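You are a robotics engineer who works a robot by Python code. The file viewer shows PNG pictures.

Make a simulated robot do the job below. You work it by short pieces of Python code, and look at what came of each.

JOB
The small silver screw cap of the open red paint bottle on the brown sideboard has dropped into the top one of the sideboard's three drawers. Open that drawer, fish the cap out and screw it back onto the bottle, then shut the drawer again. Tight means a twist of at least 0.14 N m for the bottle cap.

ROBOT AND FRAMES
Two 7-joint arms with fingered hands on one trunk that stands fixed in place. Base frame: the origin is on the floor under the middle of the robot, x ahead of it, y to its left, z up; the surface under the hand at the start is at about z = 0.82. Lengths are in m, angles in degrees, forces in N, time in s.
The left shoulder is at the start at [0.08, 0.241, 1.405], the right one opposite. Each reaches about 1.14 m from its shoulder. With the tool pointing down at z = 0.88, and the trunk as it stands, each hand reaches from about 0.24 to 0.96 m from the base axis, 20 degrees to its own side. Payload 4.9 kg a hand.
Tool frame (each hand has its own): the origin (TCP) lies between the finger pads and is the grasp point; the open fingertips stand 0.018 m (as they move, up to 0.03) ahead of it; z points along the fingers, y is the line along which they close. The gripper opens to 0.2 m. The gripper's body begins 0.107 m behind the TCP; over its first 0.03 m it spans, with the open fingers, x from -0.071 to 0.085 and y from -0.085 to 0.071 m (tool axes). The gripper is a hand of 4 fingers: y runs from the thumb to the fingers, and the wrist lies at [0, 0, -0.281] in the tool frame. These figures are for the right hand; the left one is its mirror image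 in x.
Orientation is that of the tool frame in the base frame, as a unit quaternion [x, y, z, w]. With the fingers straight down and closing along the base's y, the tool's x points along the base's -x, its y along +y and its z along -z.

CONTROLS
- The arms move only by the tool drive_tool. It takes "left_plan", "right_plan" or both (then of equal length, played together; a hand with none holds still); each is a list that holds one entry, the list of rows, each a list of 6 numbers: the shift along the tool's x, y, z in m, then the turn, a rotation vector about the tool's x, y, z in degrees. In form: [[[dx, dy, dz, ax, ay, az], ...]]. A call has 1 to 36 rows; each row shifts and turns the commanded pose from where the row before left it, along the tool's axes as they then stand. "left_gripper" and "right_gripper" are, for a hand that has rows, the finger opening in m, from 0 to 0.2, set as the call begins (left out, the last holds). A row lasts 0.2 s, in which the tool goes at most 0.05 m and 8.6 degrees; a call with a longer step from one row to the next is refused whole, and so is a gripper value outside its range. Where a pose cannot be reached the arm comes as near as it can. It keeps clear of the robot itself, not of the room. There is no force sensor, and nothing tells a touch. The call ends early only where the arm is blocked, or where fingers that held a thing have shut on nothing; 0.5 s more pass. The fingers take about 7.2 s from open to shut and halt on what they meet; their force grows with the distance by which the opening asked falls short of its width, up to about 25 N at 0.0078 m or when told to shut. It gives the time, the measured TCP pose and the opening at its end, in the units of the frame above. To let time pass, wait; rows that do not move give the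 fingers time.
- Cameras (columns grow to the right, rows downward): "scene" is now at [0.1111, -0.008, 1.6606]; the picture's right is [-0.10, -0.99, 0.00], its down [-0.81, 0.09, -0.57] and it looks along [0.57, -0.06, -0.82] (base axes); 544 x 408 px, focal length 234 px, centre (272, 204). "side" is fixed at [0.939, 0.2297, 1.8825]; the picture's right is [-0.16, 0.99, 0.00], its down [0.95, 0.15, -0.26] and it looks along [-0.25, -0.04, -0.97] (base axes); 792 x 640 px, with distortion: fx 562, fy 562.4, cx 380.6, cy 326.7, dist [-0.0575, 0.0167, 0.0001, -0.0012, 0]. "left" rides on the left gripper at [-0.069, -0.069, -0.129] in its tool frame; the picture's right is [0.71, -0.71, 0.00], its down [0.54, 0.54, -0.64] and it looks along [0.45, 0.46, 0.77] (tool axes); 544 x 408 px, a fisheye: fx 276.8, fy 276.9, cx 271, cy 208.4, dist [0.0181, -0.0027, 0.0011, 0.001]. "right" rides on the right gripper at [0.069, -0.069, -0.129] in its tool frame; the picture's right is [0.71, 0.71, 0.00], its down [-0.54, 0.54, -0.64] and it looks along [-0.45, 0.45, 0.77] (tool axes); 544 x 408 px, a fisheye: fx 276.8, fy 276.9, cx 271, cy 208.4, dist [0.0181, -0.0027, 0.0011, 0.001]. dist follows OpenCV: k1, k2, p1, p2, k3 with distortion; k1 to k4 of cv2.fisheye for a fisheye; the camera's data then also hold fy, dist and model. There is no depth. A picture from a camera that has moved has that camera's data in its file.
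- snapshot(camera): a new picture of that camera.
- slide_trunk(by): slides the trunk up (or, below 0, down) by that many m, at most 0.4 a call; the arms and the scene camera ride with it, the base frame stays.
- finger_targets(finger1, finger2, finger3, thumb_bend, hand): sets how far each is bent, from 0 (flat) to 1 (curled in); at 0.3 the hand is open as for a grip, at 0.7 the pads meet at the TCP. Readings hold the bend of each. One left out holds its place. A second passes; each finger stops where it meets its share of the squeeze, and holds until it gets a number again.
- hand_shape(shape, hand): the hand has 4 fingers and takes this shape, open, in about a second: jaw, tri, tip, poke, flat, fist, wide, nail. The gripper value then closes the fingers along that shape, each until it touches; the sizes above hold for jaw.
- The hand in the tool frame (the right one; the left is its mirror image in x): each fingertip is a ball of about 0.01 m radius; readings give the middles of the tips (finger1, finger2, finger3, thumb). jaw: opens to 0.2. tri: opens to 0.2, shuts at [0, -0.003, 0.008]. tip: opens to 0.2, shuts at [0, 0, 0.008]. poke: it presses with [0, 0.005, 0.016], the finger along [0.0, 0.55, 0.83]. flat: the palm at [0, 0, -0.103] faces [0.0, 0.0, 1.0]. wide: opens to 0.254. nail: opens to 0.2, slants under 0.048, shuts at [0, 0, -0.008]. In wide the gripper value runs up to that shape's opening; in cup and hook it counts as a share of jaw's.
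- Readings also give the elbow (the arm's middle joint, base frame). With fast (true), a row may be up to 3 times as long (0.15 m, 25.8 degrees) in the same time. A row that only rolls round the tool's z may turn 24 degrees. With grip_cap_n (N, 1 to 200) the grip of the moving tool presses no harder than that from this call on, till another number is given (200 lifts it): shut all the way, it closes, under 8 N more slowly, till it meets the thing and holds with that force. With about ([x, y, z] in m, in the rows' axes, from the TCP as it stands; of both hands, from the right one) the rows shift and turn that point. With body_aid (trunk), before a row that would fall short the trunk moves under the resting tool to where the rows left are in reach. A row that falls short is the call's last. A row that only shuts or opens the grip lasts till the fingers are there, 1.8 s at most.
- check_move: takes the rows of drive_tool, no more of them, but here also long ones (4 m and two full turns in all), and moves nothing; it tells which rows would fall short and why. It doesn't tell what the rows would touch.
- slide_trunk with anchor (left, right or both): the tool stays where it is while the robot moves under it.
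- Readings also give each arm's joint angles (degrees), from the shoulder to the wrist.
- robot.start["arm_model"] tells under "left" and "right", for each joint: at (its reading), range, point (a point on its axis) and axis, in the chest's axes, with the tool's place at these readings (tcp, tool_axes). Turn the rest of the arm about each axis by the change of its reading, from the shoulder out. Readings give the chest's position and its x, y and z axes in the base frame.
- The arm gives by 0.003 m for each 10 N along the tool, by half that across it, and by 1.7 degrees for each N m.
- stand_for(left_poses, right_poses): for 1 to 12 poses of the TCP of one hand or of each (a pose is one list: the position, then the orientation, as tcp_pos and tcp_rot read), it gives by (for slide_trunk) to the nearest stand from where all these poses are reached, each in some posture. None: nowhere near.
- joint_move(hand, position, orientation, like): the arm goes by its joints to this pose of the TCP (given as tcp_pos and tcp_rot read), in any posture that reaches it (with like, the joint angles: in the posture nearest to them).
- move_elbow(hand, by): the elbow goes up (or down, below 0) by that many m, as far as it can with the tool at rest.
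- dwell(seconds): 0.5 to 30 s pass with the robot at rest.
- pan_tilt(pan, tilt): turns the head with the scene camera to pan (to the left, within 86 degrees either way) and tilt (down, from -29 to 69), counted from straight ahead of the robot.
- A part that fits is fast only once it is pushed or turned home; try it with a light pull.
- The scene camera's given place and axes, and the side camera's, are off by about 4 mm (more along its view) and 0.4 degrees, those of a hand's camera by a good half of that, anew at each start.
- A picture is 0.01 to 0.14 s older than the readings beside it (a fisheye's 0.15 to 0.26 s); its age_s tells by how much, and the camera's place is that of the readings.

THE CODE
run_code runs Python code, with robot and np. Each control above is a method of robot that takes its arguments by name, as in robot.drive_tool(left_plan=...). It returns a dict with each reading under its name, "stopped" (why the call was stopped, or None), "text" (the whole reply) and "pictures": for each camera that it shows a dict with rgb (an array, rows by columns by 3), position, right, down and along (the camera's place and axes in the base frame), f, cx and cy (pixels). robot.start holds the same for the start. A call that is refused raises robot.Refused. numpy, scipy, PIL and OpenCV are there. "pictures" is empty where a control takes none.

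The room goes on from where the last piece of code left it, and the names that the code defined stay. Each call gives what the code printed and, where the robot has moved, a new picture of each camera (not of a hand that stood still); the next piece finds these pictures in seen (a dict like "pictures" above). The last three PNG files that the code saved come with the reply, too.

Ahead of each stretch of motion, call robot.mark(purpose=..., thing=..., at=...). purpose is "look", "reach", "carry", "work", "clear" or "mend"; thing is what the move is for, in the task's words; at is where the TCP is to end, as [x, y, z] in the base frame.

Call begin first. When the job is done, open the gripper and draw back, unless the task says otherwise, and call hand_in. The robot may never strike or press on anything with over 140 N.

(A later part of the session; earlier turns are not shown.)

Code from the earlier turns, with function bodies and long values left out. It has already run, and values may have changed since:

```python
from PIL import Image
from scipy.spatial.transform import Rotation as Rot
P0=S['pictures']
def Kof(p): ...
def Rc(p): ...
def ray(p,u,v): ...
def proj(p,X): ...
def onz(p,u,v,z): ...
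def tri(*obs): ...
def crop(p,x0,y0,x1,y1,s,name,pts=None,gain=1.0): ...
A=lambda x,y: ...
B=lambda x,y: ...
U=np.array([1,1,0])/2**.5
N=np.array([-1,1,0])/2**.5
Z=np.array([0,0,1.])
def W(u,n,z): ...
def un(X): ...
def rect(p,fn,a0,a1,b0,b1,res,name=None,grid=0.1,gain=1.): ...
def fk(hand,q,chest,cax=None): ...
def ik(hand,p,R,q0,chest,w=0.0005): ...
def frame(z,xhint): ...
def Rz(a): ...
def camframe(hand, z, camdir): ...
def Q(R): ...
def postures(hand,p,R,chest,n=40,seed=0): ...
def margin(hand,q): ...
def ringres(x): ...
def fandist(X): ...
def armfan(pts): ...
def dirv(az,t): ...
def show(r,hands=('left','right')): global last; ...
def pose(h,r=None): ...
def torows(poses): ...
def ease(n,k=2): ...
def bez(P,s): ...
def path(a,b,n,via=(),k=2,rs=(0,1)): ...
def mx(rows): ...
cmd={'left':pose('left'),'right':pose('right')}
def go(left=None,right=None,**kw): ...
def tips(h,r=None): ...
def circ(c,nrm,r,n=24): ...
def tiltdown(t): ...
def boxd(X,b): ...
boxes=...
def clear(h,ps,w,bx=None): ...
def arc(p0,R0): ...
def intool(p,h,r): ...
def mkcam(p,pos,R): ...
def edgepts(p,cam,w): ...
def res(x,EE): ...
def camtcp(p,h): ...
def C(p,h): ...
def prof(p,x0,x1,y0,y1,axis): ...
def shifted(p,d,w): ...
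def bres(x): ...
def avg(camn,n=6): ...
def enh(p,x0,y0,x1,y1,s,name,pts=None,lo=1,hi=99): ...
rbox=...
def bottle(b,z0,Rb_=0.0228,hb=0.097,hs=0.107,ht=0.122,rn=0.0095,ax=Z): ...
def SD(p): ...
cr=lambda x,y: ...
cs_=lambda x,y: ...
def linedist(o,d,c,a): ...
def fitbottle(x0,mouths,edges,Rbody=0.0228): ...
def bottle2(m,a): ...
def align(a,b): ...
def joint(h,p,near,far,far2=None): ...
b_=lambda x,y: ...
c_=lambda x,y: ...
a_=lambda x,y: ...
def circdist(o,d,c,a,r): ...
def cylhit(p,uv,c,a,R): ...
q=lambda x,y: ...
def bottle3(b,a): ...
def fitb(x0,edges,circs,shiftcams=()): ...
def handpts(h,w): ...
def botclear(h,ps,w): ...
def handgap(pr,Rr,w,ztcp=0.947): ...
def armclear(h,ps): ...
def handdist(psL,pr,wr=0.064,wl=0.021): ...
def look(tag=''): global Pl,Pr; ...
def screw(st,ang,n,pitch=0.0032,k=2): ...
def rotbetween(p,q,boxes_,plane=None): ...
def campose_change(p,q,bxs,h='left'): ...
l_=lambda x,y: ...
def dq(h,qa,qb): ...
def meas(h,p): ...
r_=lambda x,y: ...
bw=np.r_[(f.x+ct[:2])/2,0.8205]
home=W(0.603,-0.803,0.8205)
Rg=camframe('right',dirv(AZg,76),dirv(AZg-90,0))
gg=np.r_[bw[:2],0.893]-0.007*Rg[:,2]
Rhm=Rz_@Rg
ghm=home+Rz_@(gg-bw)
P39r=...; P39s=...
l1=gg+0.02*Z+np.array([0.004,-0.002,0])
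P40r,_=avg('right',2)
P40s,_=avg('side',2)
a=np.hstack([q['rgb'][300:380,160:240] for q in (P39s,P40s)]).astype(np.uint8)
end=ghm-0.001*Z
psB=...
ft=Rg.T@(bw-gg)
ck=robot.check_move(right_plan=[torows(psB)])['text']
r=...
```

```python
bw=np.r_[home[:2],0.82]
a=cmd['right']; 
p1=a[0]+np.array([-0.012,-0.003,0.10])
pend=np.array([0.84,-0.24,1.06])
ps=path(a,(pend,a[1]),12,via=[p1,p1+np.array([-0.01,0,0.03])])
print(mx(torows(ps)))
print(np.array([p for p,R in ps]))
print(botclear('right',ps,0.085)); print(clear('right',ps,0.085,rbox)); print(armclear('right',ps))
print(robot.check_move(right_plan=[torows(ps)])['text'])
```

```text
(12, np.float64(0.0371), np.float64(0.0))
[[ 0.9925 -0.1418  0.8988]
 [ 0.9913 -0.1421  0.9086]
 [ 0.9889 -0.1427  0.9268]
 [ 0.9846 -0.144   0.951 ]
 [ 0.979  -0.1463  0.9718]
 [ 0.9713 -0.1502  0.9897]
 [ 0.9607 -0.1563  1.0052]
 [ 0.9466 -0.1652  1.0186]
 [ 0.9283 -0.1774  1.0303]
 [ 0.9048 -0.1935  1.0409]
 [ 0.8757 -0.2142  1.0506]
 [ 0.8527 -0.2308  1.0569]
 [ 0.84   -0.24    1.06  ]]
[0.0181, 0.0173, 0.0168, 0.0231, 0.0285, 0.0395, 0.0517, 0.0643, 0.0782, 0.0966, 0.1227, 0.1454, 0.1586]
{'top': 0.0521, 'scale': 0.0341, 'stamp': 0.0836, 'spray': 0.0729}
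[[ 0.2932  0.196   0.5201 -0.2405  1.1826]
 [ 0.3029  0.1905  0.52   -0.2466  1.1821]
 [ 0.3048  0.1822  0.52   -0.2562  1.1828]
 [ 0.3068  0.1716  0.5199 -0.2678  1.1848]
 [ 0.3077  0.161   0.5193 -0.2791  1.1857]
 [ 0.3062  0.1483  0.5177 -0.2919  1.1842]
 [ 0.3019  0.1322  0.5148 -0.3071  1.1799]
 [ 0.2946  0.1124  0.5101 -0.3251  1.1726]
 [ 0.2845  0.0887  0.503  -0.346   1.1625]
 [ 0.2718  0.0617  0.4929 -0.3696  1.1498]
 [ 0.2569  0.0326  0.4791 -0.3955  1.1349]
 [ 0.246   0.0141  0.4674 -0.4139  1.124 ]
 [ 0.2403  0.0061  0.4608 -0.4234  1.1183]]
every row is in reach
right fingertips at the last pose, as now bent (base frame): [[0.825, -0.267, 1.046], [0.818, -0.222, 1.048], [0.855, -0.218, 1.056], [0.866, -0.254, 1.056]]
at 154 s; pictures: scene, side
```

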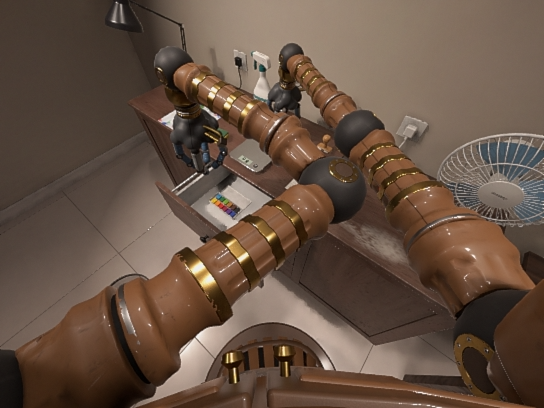

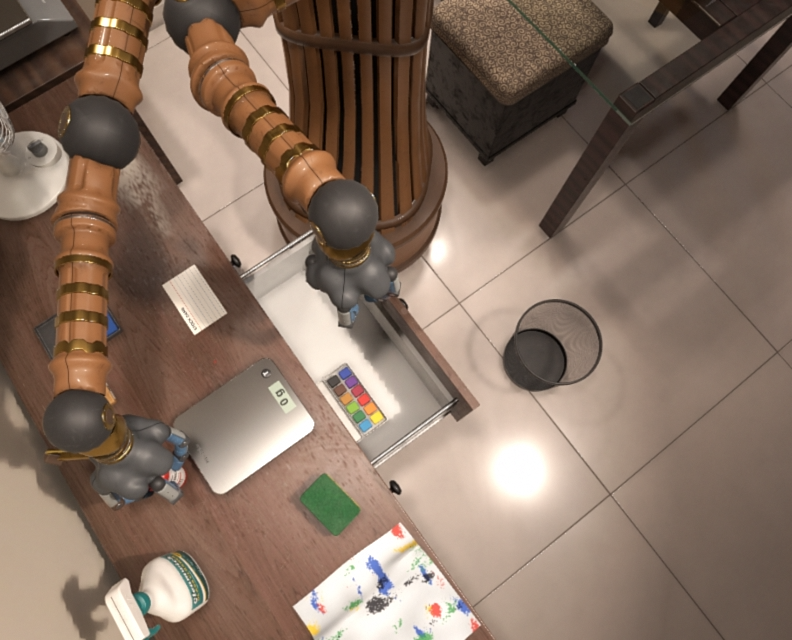

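```python
for pend,tl in (([0.93,-0.13,1.07],0),([0.94,-0.14,1.10],10),([0.95,-0.14,1.12],20)):
    pend=np.array(pend)
    Rb=Rot.from_rotvec(np.array([0,-1,0])*tl,degrees=True).as_matrix()@a[1]
    ps=path(a,(pend,Rb),10,via=[p1],rs=(0.4,1))
    print(mx(torows(ps)))
    print(botclear('right',ps,0.085)); print(clear('right',ps,0.085,rbox)); print(armclear('right',ps)[-3:])
    print(robot.check_move(right_plan=[torows(ps)])['text'])
```

```text
(10, np.float64(0.0241), np.float64(0.0))
[0.0181, 0.0173, 0.0158, 0.0213, 0.0254, 0.0398, 0.0578, 0.0768, 0.0957, 0.1081, 0.1142]
{'top': 0.0521, 'scale': 0.0341, 'stamp': 0.0836, 'spray': 0.0729}
[[ 0.3126  0.1348  0.5169 -0.3081  1.1906]
 [ 0.3133  0.1312  0.5164 -0.3121  1.1913]
 [ 0.3136  0.1295  0.5161 -0.314   1.1916]]
every row is in reach
right fingertips at the last pose, as now bent (base frame): [[0.916, -0.156, 1.056], [0.909, -0.112, 1.058], [0.945, -0.107, 1.066], [0.956, -0.144, 1.066]]
(10, np.float64(0.0267), np.float64(2.08))
[0.0181, 0.0174, 0.0161, 0.0223, 0.0298, 0.0493, 0.0706, 0.0928, 0.1166, 0.133, 0.1413]
{'top': 0.0521, 'scale': 0.0341, 'stamp': 0.0836, 'spray': 0.0729}
[[ 0.2962  0.1035  0.5085 -0.3347  1.1742]
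 [ 0.2963  0.097   0.5071 -0.3414  1.1743]
 [ 0.2966  0.094   0.5064 -0.3445  1.1746]]
every row is in reach
right fingertips at the last pose, as now bent (base frame): [[0.928, -0.166, 1.083], [0.921, -0.122, 1.084], [0.956, -0.117, 1.098], [0.966, -0.154, 1.101]]
(10, np.float64(0.0301), np.float64(4.17))
[0.0181, 0.0174, 0.0162, 0.0229, 0.0325, 0.0521, 0.0729, 0.0971, 0.1225, 0.1402, 0.1493]
{'top': 0.0521, 'scale': 0.0341, 'stamp': 0.0836, 'spray': 0.0729}
[[ 0.2782  0.0808  0.4997 -0.3521  1.1562]
 [ 0.2768  0.0726  0.4972 -0.36    1.1548]
 [ 0.2764  0.0689  0.4961 -0.3636  1.1544]]
every row is in reach
right fingertips at the last pose, as now bent (base frame): [[0.941, -0.166, 1.102], [0.934, -0.122, 1.101], [0.965, -0.118, 1.121], [0.976, -0.154, 1.125]]
at 154 s; pictures: scene, side
```

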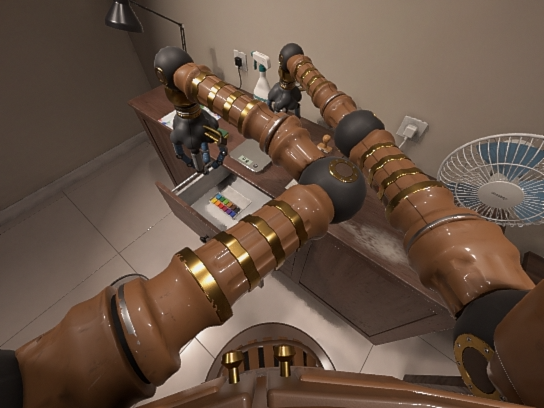

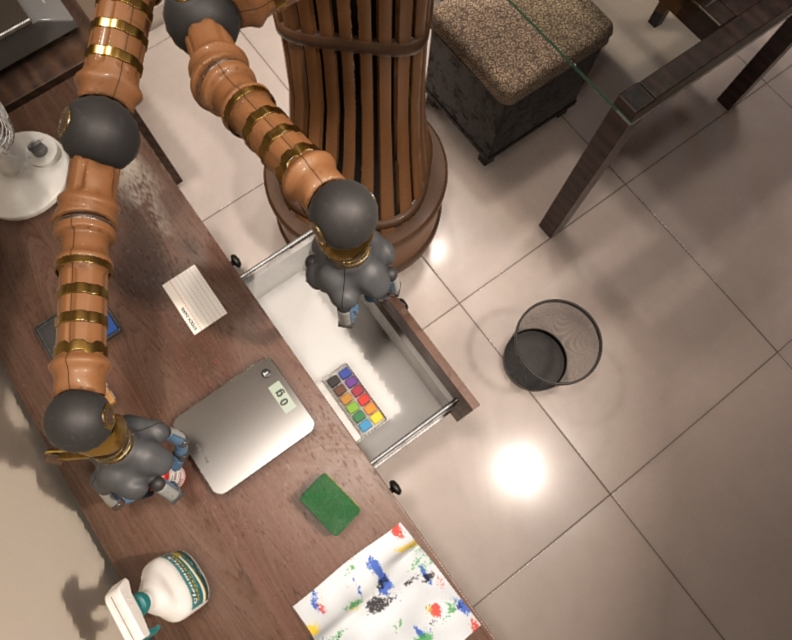

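```python
pend=np.array([0.93,-0.13,1.07])
robot.mark(purpose='clear',thing='red paint bottle',at=pend.tolist())
r=go(right=[cmd['right']]*2,right_gripper=0.085)
if r['right_gripper_width']>0.075:
    ps=path(cmd['right'],(pend,a[1]),10,via=[p1])
    r=go(right=ps)
```

```text
right (1, np.float64(0.0), np.float64(0.0))
t 156.2 stopped None
right [ 0.9925 -0.1412  0.8962] un [ 0.602  -0.8016  0.8962] z [ 0.2347  0.0597 -0.9702] w 0.0858 
   q [6.0, 73.1, -49.7, 32.1, 45.9, -80.4, -130.0] elbow [0.5141, -0.2533, 1.1689]
right err [-0.      0.0006 -0.0026] [0.3071 0.0561 0.0241] tips [[0.0524, 0.0009, 0.0082], [-0.0001, 0.0528, 0.0081], [-0.0524, -0.0005, 0.0087], [0.0004, -0.0516, 0.008]]
right (10, np.float64(0.0241), np.float64(0.0))
t 159.1 stopped None
right [ 0.9302 -0.1291  1.0697] un [ 0.5665 -0.749   1.0697] z [ 0.2331  0.0588 -0.9707] w 0.0859 
   q [13.3, 75.0, -46.5, 59.9, 47.1, -102.7, -118.3] elbow [0.5151, -0.3149, 1.1855]
right err [ 0.0002  0.0009 -0.0003] [0.252  0.1556 0.0203] tips [[0.0524, 0.0009, 0.0082], [-0.0001, 0.0528, 0.0081], [-0.0524, -0.0005, 0.0087], [0.0004, -0.0516, 0.008]]
at 159 s; pictures: scene, right, side
```

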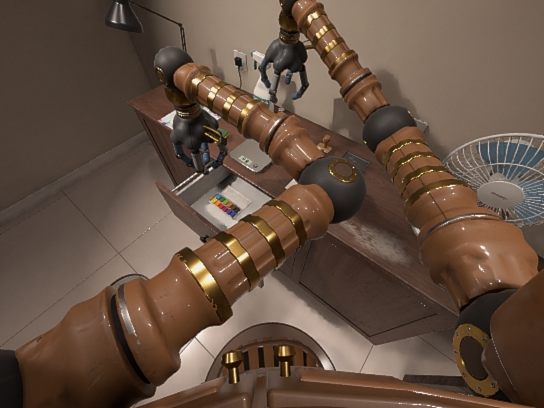

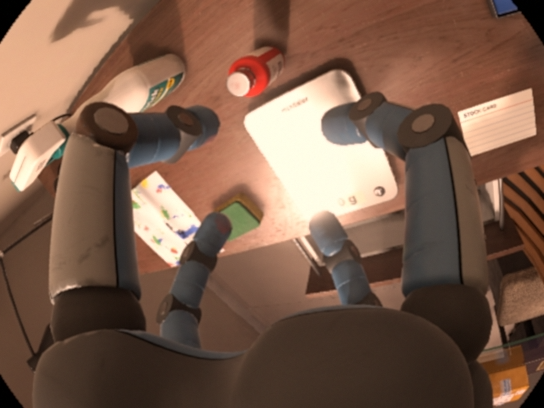

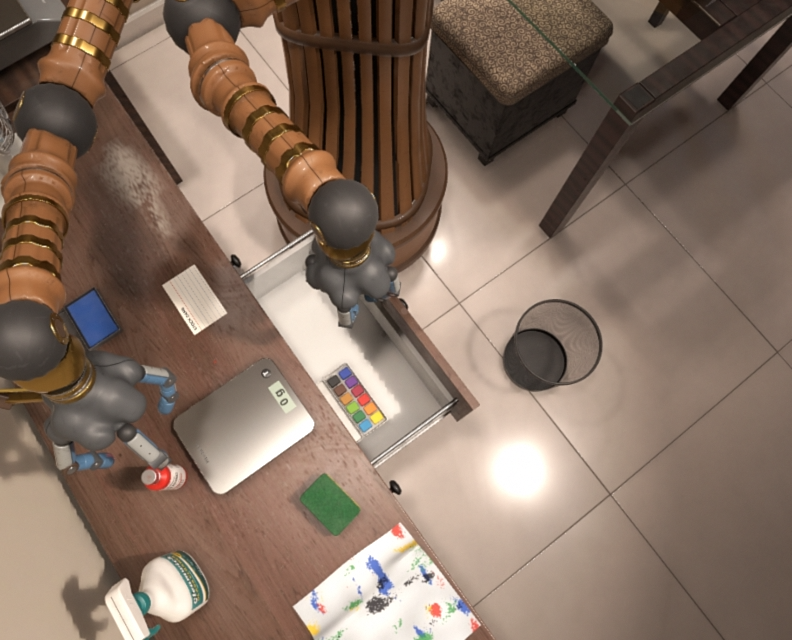

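```python
Rp=camframe('left',dirv(-45,35),-U)
tipsT=np.array([[0.01,0,0.008],[0,0.01,0.008],[-0.01,0,0.008],[0,-0.01,0.008]])
print('tip offsets un',np.array([un(t) for t in tipsT@Rp.T]))
pre=W(0.55,-0.185,0.679)
ps=path(cmd['left'],(pre,Rp),16,via=[W(0.555,-0.2,0.97),W(0.55,-0.15,0.80)])
print(mx(torows(ps)))
print(np.array([un(p) for p,R in ps]))
print(boxes)
print(clear('left',ps,0.03))
print(armclear('left',ps))
print(robot.check_move(left_plan=[torows(ps+[(W(0.55,-0.47,0.679),Rp)])])['text'])
```

```text
tip offsets un [[ 0.0071 -0.0025 -0.0104]
 [ 0.0071 -0.0106  0.0012]
 [-0.0071 -0.0106  0.0012]
 [-0.0071 -0.0025 -0.0104]]
(16, np.float64(0.0318), np.float64(3.93))
[[ 0.56   -0.36    1.    ]
 [ 0.5596 -0.3488  0.9976]
 [ 0.5589 -0.3274  0.9915]
 [ 0.5579 -0.2981  0.9791]
 [ 0.5568 -0.272   0.9633]
 [ 0.5558 -0.2492  0.9444]
 [ 0.5549 -0.2295  0.9229]
 [ 0.554  -0.2129  0.8992]
 [ 0.5531 -0.1994  0.8736]
 [ 0.5524 -0.1888  0.8467]
 [ 0.5517 -0.1812  0.8188]
 [ 0.5511 -0.1764  0.7903]
 [ 0.5506 -0.1745  0.7617]
 [ 0.5503 -0.1753  0.7333]
 [ 0.5501 -0.1788  0.7056]
 [ 0.55   -0.1826  0.6877]
 [ 0.55   -0.185   0.679 ]]
{'panel': [[0.27, 0.835], [-0.286, -0.265], [0.55, 0.795]], 'inner': [[0.3, 0.8], [-0.297, -0.286], [0.56, 0.705]], 'top': [[-0.3, 1.4], [-0.99, -0.499], [0.79, 0.82]], 'scale': [[0.515, 0.685], [-0.763, -0.543], [0.82, 0.838]], 'sideR': [[0.29, 0.317], [-0.5, -0.286], [0.56, 0.75]]}
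{'panel': 0.0535, 'inner': 0.0745, 'top': 0.2007, 'scale': 0.2162, 'sideR': 0.2093}
[[ 0.3781  0.341   0.3379 -0.1247  1.2208]
 [ 0.3775  0.3405  0.3365 -0.1255  1.2199]
 [ 0.3756  0.34    0.3353 -0.126   1.2176]
 [ 0.3712  0.3404  0.3371 -0.124   1.2128]
 [ 0.365   0.3421  0.3428 -0.1187  1.2061]
 [ 0.3568  0.3456  0.3516 -0.1102  1.1973]
 [ 0.347   0.3513  0.3625 -0.0987  1.1862]
 [ 0.3358  0.3597  0.3744 -0.0845  1.173 ]
 [ 0.324   0.3709  0.3863 -0.0681  1.1581]
 [ 0.3122  0.3846  0.3972 -0.0499  1.1419]
 [ 0.3013  0.4004  0.4064 -0.0308  1.125 ]
 [ 0.2917  0.4177  0.4135 -0.0113  1.1078]
 [ 0.2838  0.4358  0.4184  0.0082  1.0905]
 [ 0.2778  0.4543  0.421   0.0271  1.0733]
 [ 0.274   0.4727  0.4215  0.0454  1.0565]
 [ 0.2727  0.4848  0.4209  0.0571  1.0456]
 [ 0.2724  0.4908  0.4202  0.0628  1.0403]]
every row is in reach
left fingertips at the last pose, as now bent (base frame): [[0.721, 0.031, 0.687], [0.746, 0.056, 0.687], [0.731, 0.07, 0.658], [0.706, 0.045, 0.658]]
at 159 s; pictures: scene, side
```

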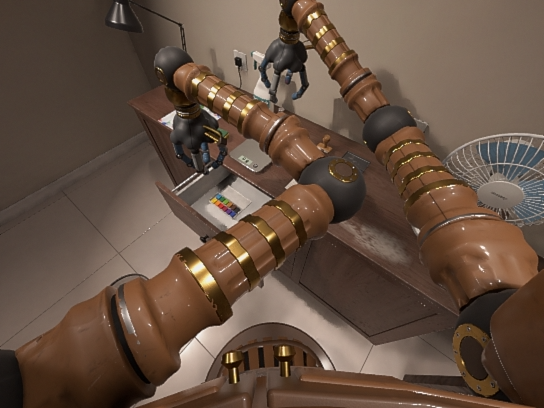

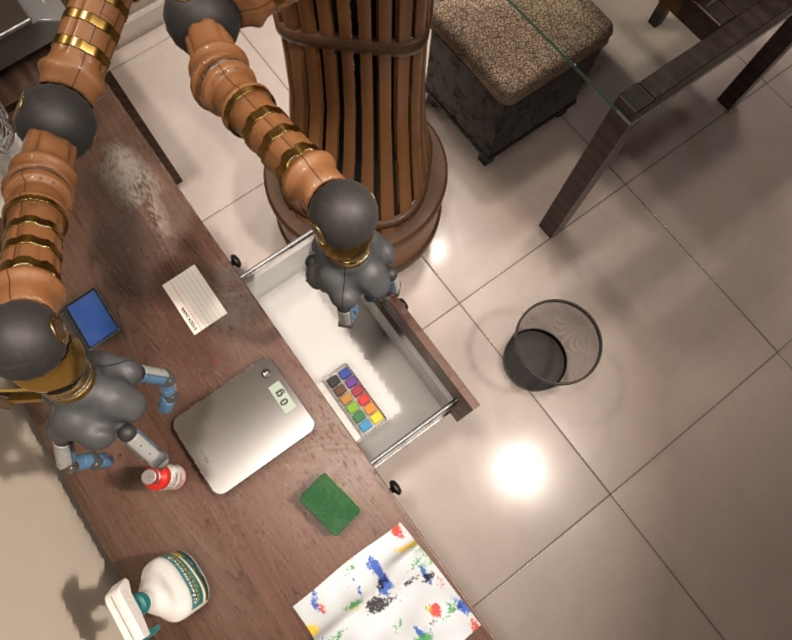

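```python
pre=W(0.55,-0.185,0.678)
ps=path(cmd['left'],(pre,Rp),15,via=[W(0.555,-0.2,0.97),W(0.55,-0.15,0.80)])
robot.mark(purpose='reach',thing='top drawer knob',at=pre.tolist())
r=go(left=ps,left_gripper=0.0,grip_cap_n=200)
pl,_=avg('left',4); psd,_=avg('side',4)
K=W(0.55,-0.2395,0.678)
print(proj(C(pl,'left'),K),proj(SD(psd),K))
ring=[K+0.017*(U*np.cos(t)+Z*np.sin(t)) for t in np.linspace(0,6.28,12)]
x,y=np.ravel(proj(C(pl,'left'),K))
crop(pl,int(x)-70,int(y)-60,int(x)+70,int(y)+60,6,'a.png',pts=[np.ravel(proj(C(pl,'left'),q)) for q in ring])
x,y=np.ravel(proj(SD(psd),K))
crop(psd,int(x)-50,int(y)-50,int(x)+50,int(y)+50,7,'b.png',pts=[np.ravel(proj(SD(psd),q)) for q in ring])
```

```text
left (15, np.float64(0.0341), np.float64(4.23))
t 163.3 stopped None
left [0.5195 0.2556 0.6759] un [ 0.5481 -0.1866  0.6759] z [ 0.5802 -0.5802 -0.5715] w 0.0003 
   q [-27.1, 66.1, 139.6, 113.0, -20.5, -112.2, -111.5] elbow [0.4421, 0.0816, 1.0622]
left err [-0.0002 -0.0025 -0.0021] [-0.1011 -0.1011  0.    ] tips [[-0.0107, -0.0007, 0.0089], [0.0003, 0.0122, 0.0092], [0.0112, -0.0005, 0.0091], [0.0001, -0.0127, 0.0077]]
[[224.9761 159.5123]] [[401.0663 303.1133]]
at 163 s; pictures: scene, left, side, a.png, b.png
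```

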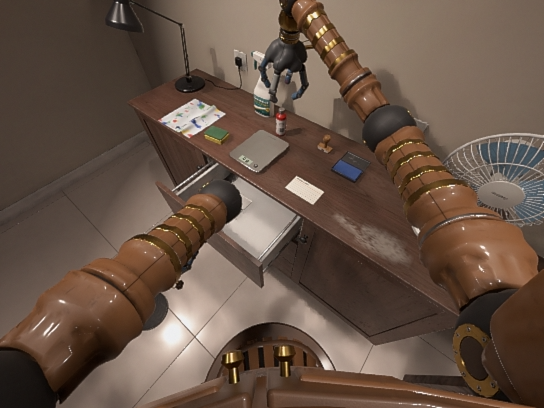

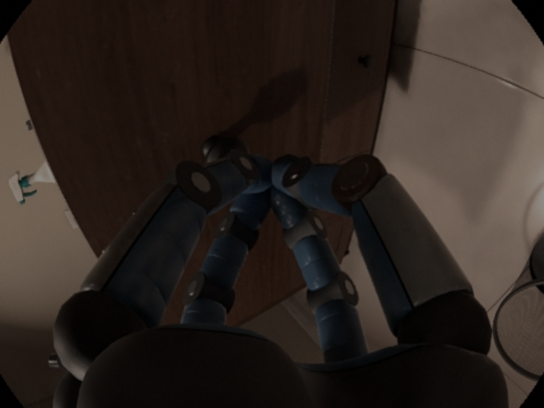

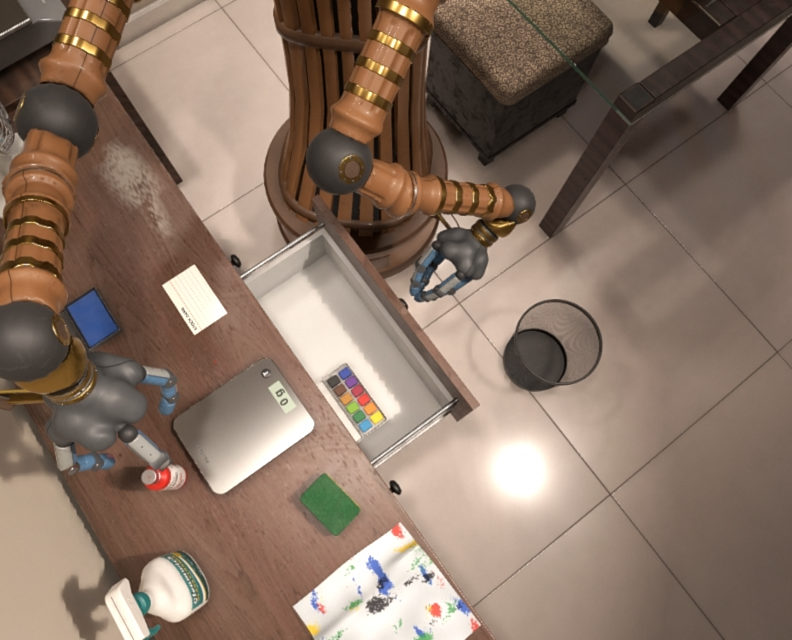

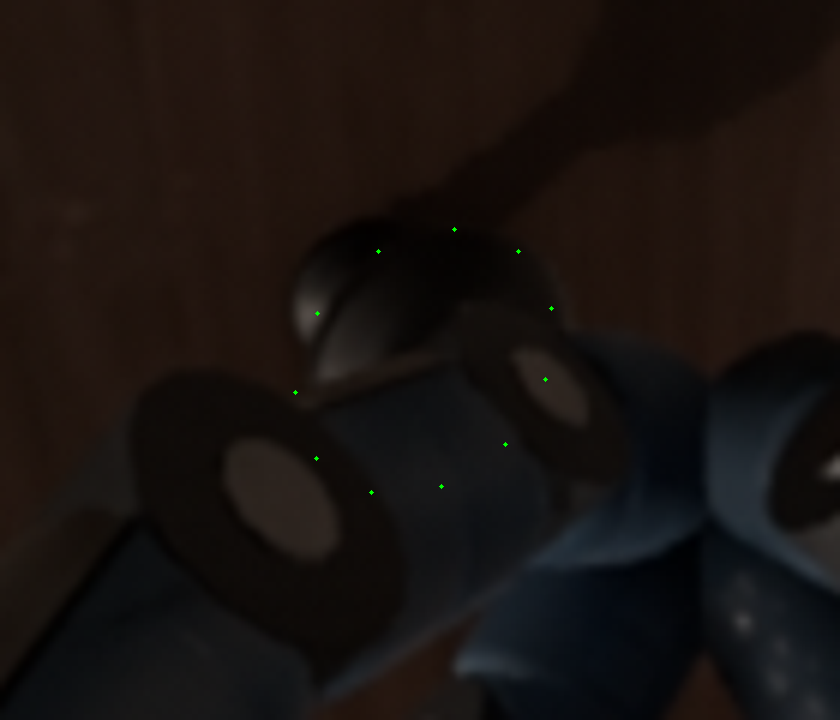

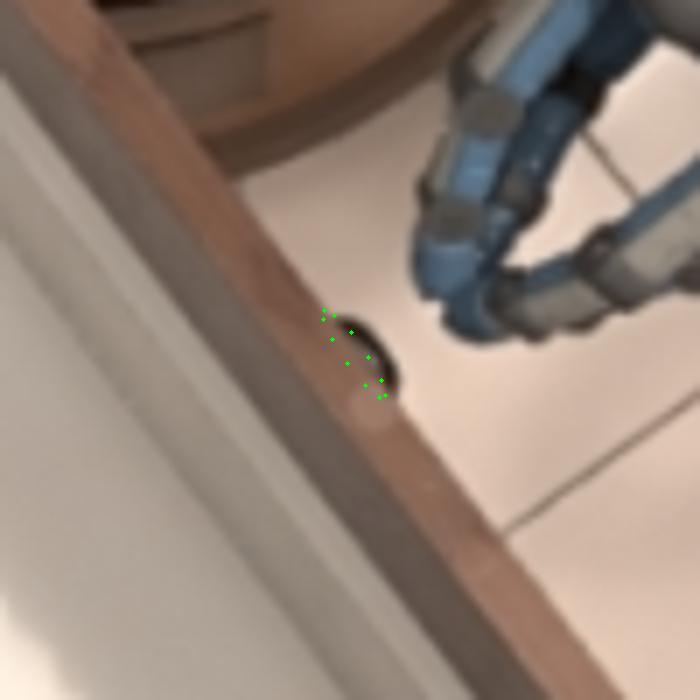

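```python
steps=np.array([8,9,9,10,13,17,20,22,22,22,22,22,20,17,14,11,8,5,3,1.5])*1e-3
print(steps.sum())
ns=-0.185-np.cumsum(steps)
ps=[cmd['left']]+[(W(0.55+0.001*min(1,(i+1)/2),n,0.678+0.003*min(1,(i+1)/2)),Rp) for i,n in enumerate(ns)]
ck=robot.check_move(left_plan=[torows(ps)])['text']; print(ck, armclear('left',ps)[-1])
if ck.startswith('every'):
    robot.mark(purpose='work',thing='top drawer',at=ps[-1][0].tolist())
    r=go(left=ps)
    pl,_=avg('left',4); psd,_=avg('side',6); psc,_=avg('scene',6)
    crop(psd,220,240,420,510,4,'a.png'); crop(P0['side'],220,240,420,510,4,'b.png')
```

```text
0.2755
every row is in reach
left fingertips at the last pose, as now bent (base frame): [[0.718, 0.05, 0.68], [0.73, 0.06, 0.681], [0.723, 0.066, 0.667], [0.71, 0.055, 0.667]] [ 0.2074  0.4223  0.4379 -0.008   1.1644]
left (20, np.float64(0.022), np.float64(0.0))
t 167.7 stopped None
left [0.711  0.0658 0.6785] un [ 0.5493 -0.4562  0.6785] z [ 0.5763 -0.5788 -0.577 ] w 0.0078 
   q [-49.5, 69.5, 130.6, 96.4, -8.6, -84.1, -83.6] elbow [0.3706, -0.0508, 1.0943]
left err [-0.0042  0.0018 -0.0025] [ 0.0955  0.2392 -0.0529] tips [[-0.009, -0.0006, 0.0057], [0.0021, 0.0106, 0.006], [0.0124, -0.0024, 0.0082], [0.0004, -0.0137, 0.0088]]
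at 169 s; pictures: scene, left, side, a.png, b.png
```

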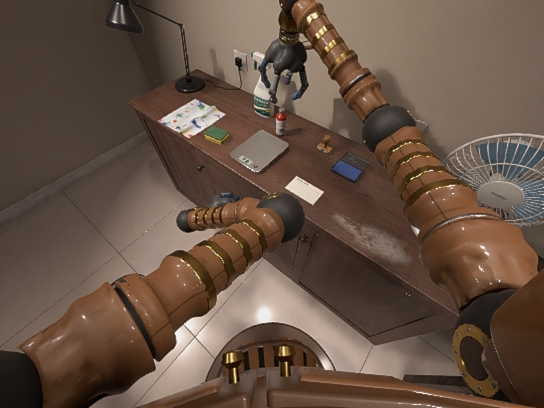

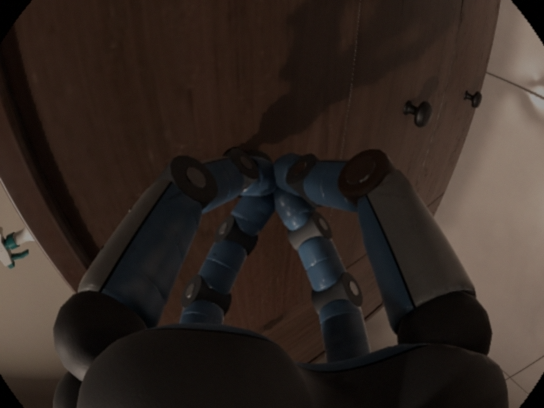

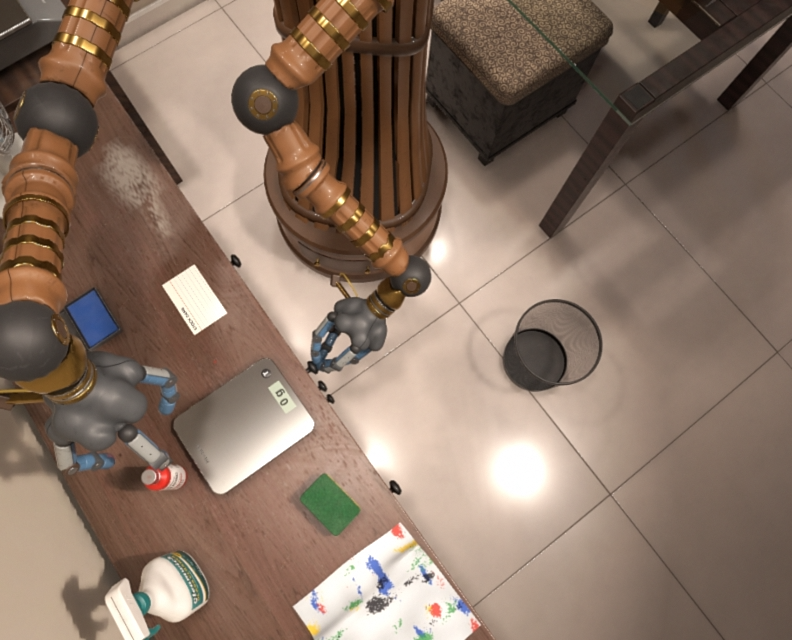

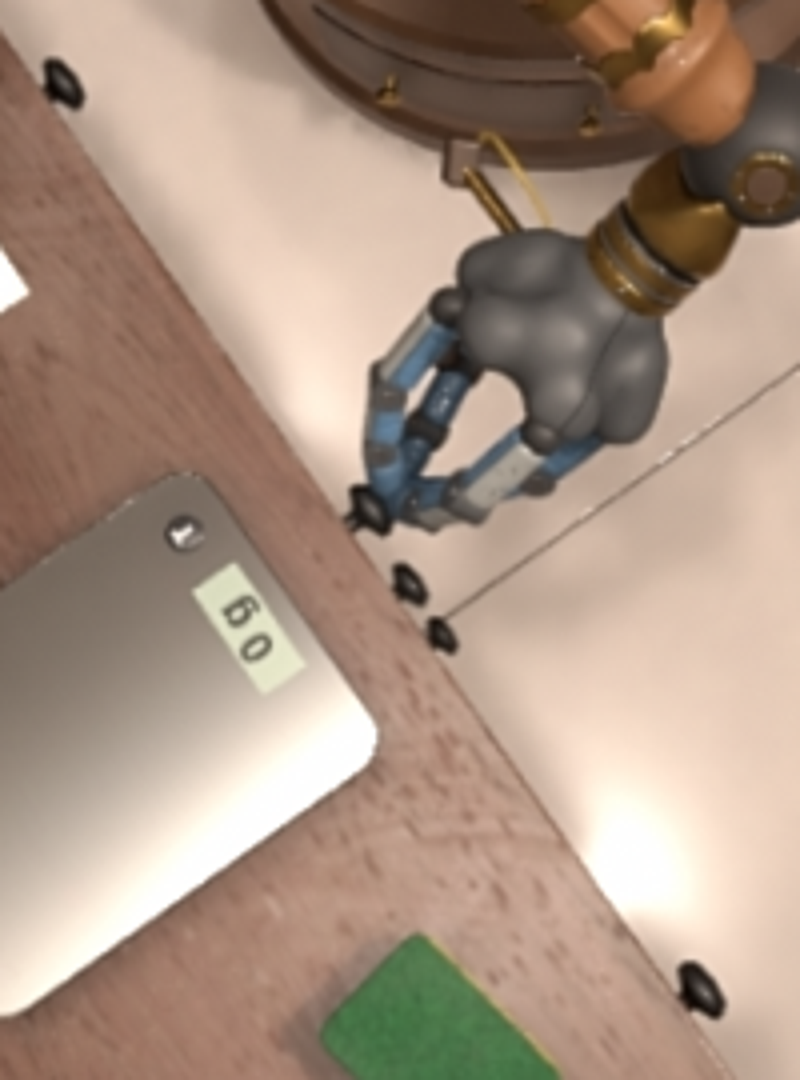

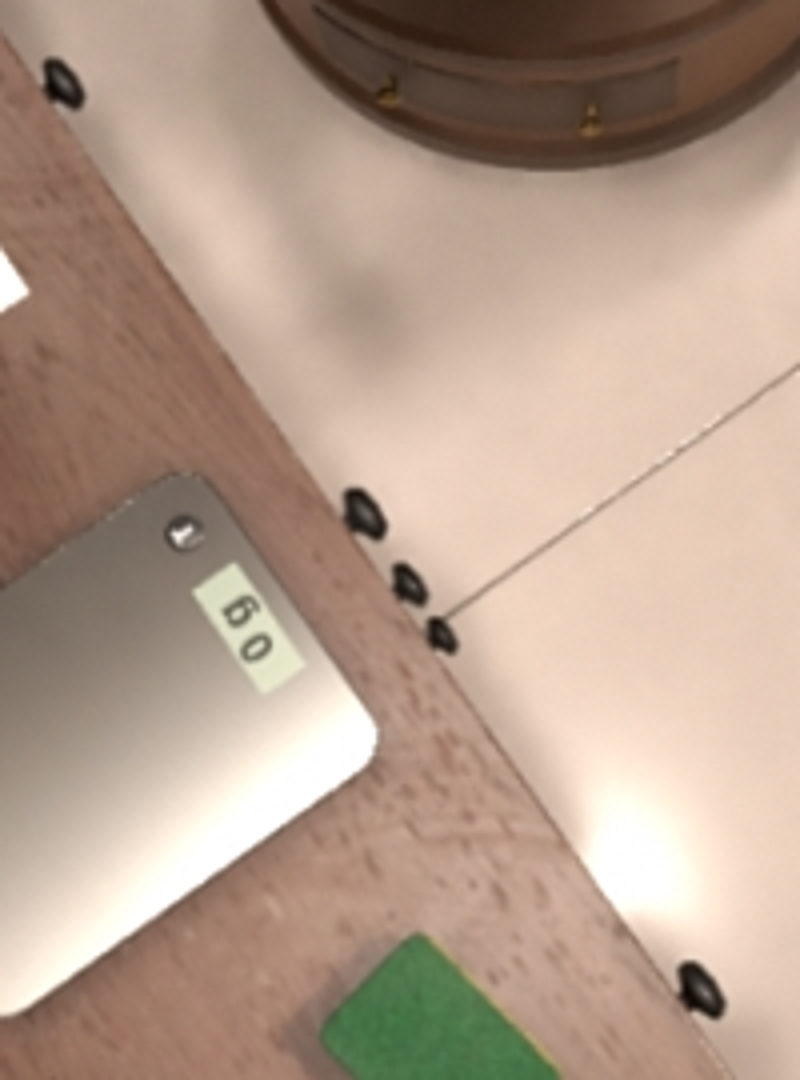

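```python
p,R=cmd['left']
ps=[cmd['left'],(p-N*0.004,R),(p-N*0.0065,R)]
robot.mark(purpose='work',thing='top drawer',at=ps[-1][0].tolist())
r=go(left=ps)
psd,_=avg('side',6)
crop(psd,290,345,345,410,12,'a.png',pts=[(311,367.8)]); crop(P0['side'],290,345,345,410,12,'b.png',pts=[(311,367.8)])
```

```text
left (2, np.float64(0.004), np.float64(0.0))
t 170.1 stopped None
left [0.7141 0.0628 0.678 ] un [ 0.5494 -0.4605  0.678 ] z [ 0.5777 -0.5793 -0.575 ] w 0.0083 
   q [-49.6, 69.6, 130.4, 95.9, -8.6, -83.4, -83.3] elbow [0.3686, -0.0492, 1.093]
left err [-0.0057  0.0034 -0.003 ] [-0.0293  0.1674  0.019 ] tips [[-0.0082, -0.001, 0.0064], [0.0022, 0.0112, 0.0054], [0.0124, -0.0024, 0.0082], [0.0004, -0.0137, 0.0088]]
at 171 s; pictures: scene, left, side, a.png, b.png
```

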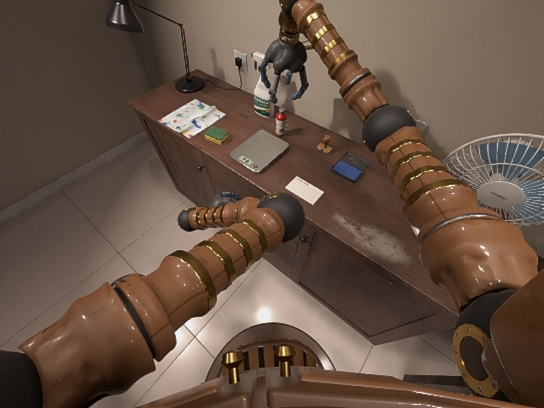

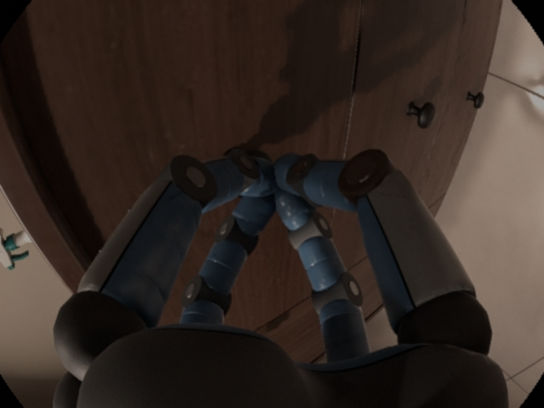

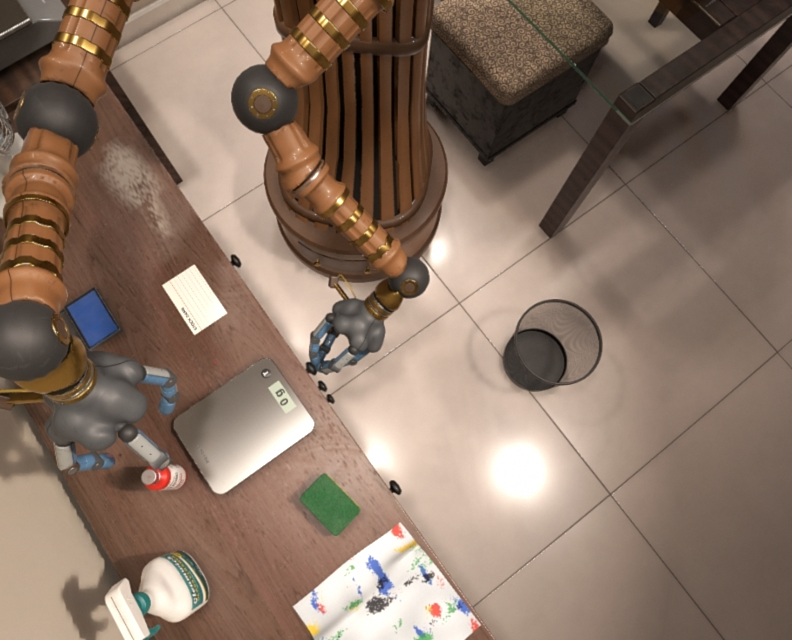

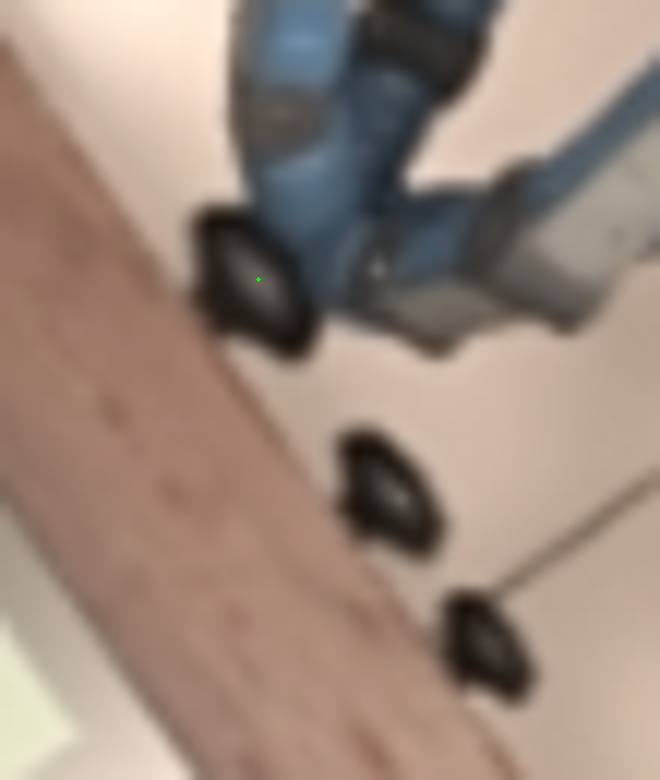

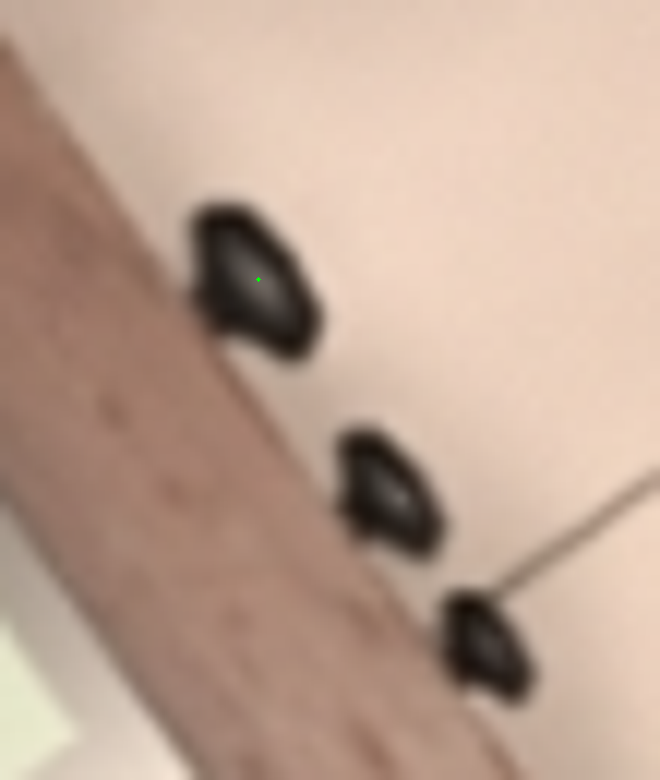

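```python
pend=W(0.56,-0.29,0.78)
ps=path(cmd['left'],(pend,Rp),11,via=[W(0.551,-0.36,0.69)])
ck=robot.check_move(left_plan=[torows(ps)])['text']; print(ck)
if ck.startswith('every'):
    robot.mark(purpose='clear',thing='top drawer',at=pend.tolist())
    r=go(left=ps,left_gripper=0.08)
psd,_=avg('side',8); pr,_=avg('right',8); psc,_=avg('scene',8)
from PIL import Image
Image.fromarray(np.hstack([np.uint8(P0['side']['rgb']),np.uint8(psd['rgb'])])).save('a.png')
A=np.hstack([np.uint8(P0['side']['rgb'])[330:520,120:350],np.uint8(psd['rgb'])[330:520,120:350]])
Image.fromarray(A).resize((A.shape[1]*4,A.shape[0]*4),Image.BICUBIC).save('b.png')
crop(pr,205,25,315,115,8,'c.png')
```

```text
every row is in reach
left fingertips at the last pose, as now bent (base frame): [[0.602, 0.18, 0.778], [0.613, 0.191, 0.78], [0.606, 0.194, 0.765], [0.594, 0.182, 0.765]]
left (11, np.float64(0.024), np.float64(0.0))
t 175.6 stopped None
left [0.6003 0.1903 0.7777] un [ 0.559  -0.2899  0.7777] z [ 0.579  -0.5815 -0.5715] w 0.0814 
   q [-46.4, 68.5, 126.9, 120.6, -10.6, -111.2, -86.0] elbow [0.3846, -0.029, 1.0866]
left err [-0.0007 -0.0006 -0.0023] [-0.1729 -0.0292 -0.0529] tips [[-0.0504, 0.0004, 0.0077], [-0.0003, 0.0503, 0.0074], [0.0502, -0.0003, 0.0066], [0.0002, -0.05, 0.0075]]
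at 176 s; pictures: scene, left, side, a.png, b.png, c.png
```

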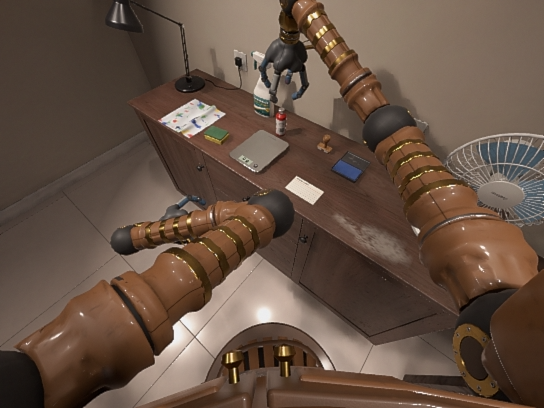

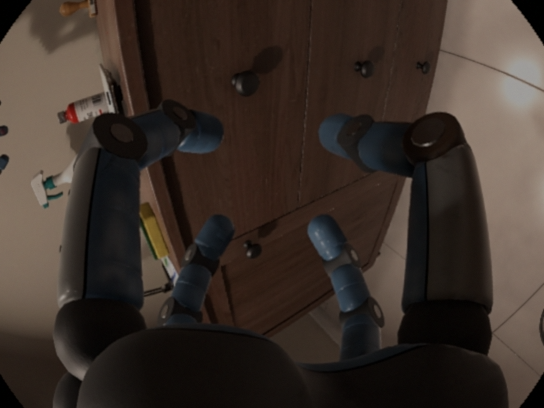

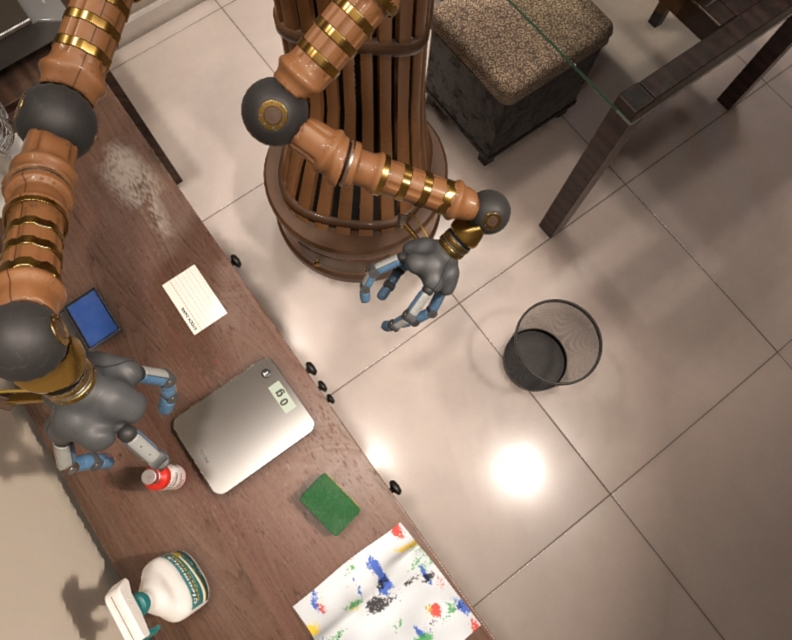

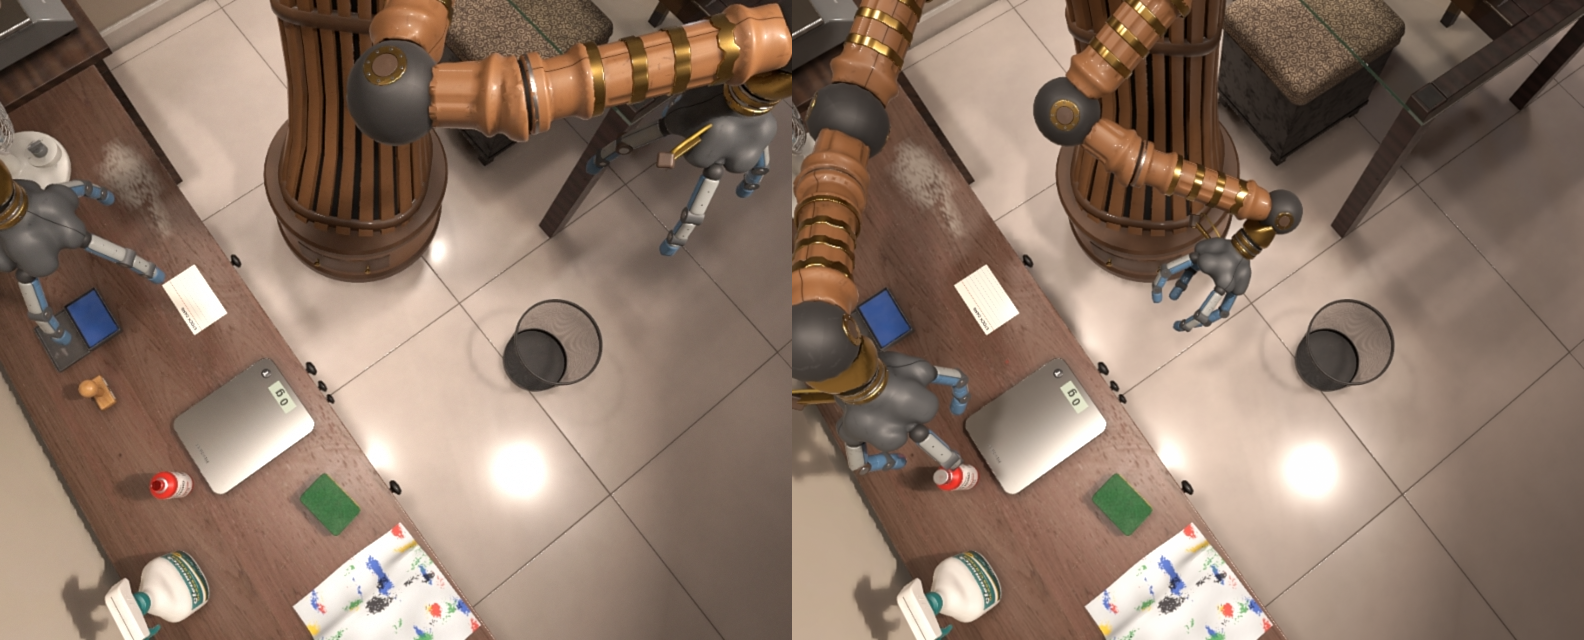

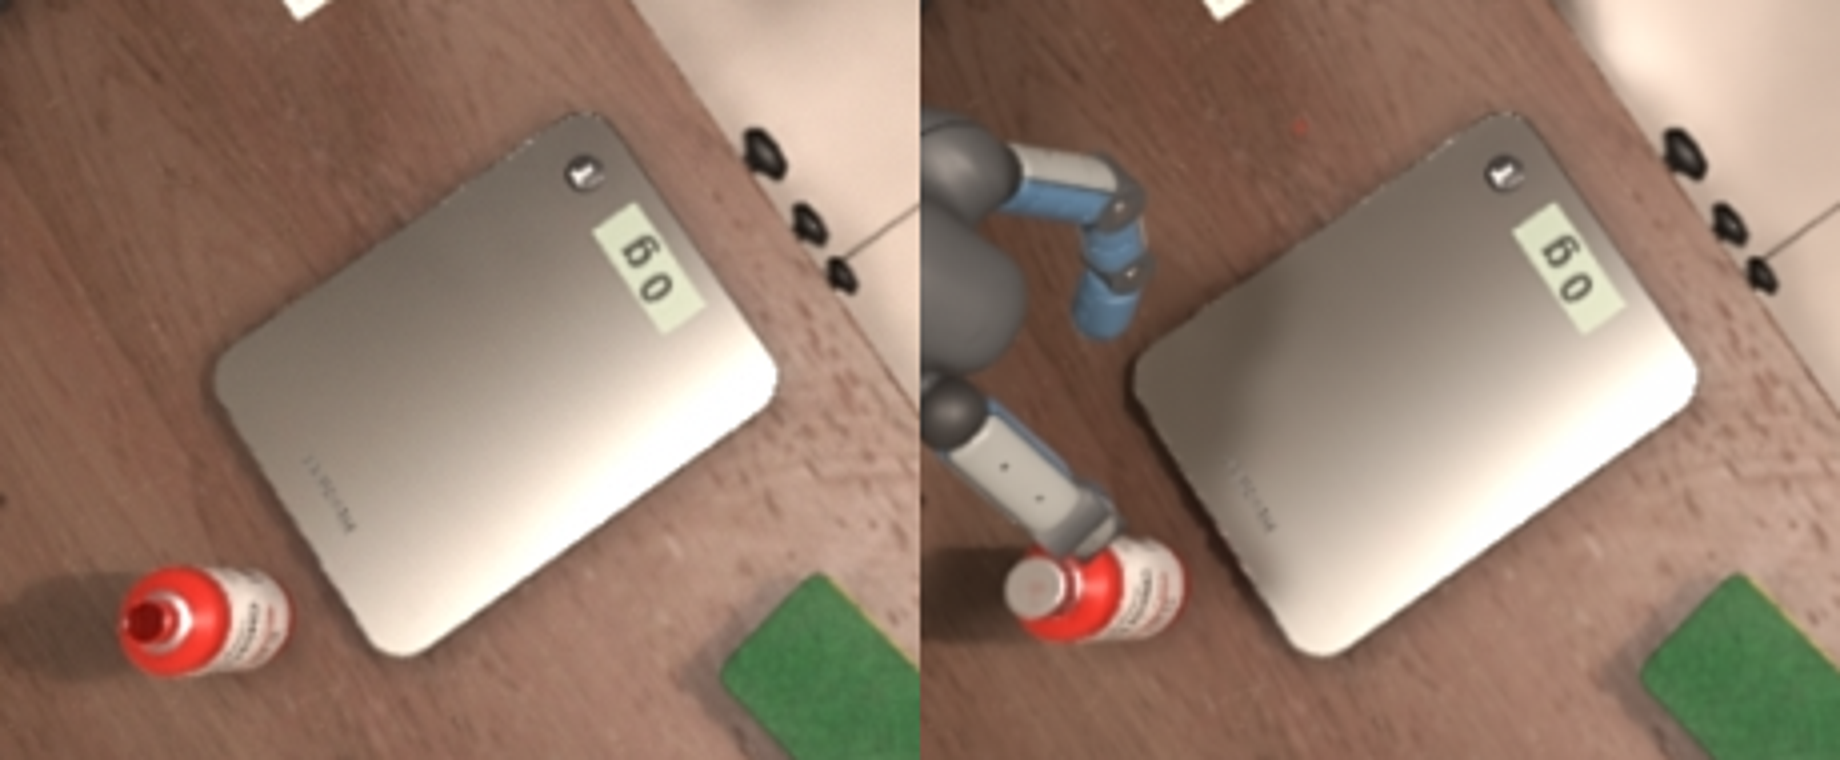

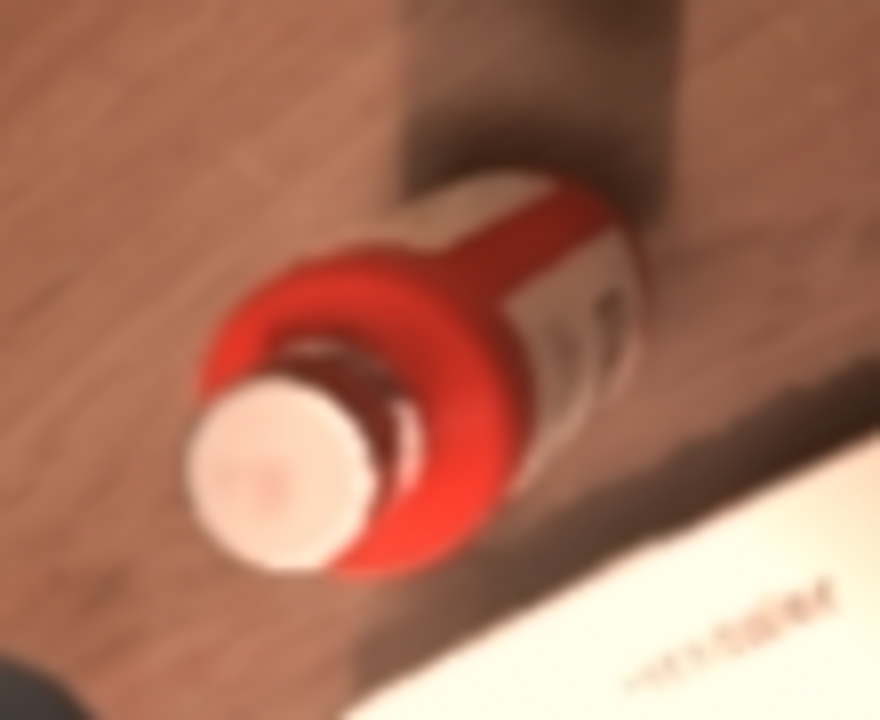

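Request:
hand_in()

```text
Handed in.
```

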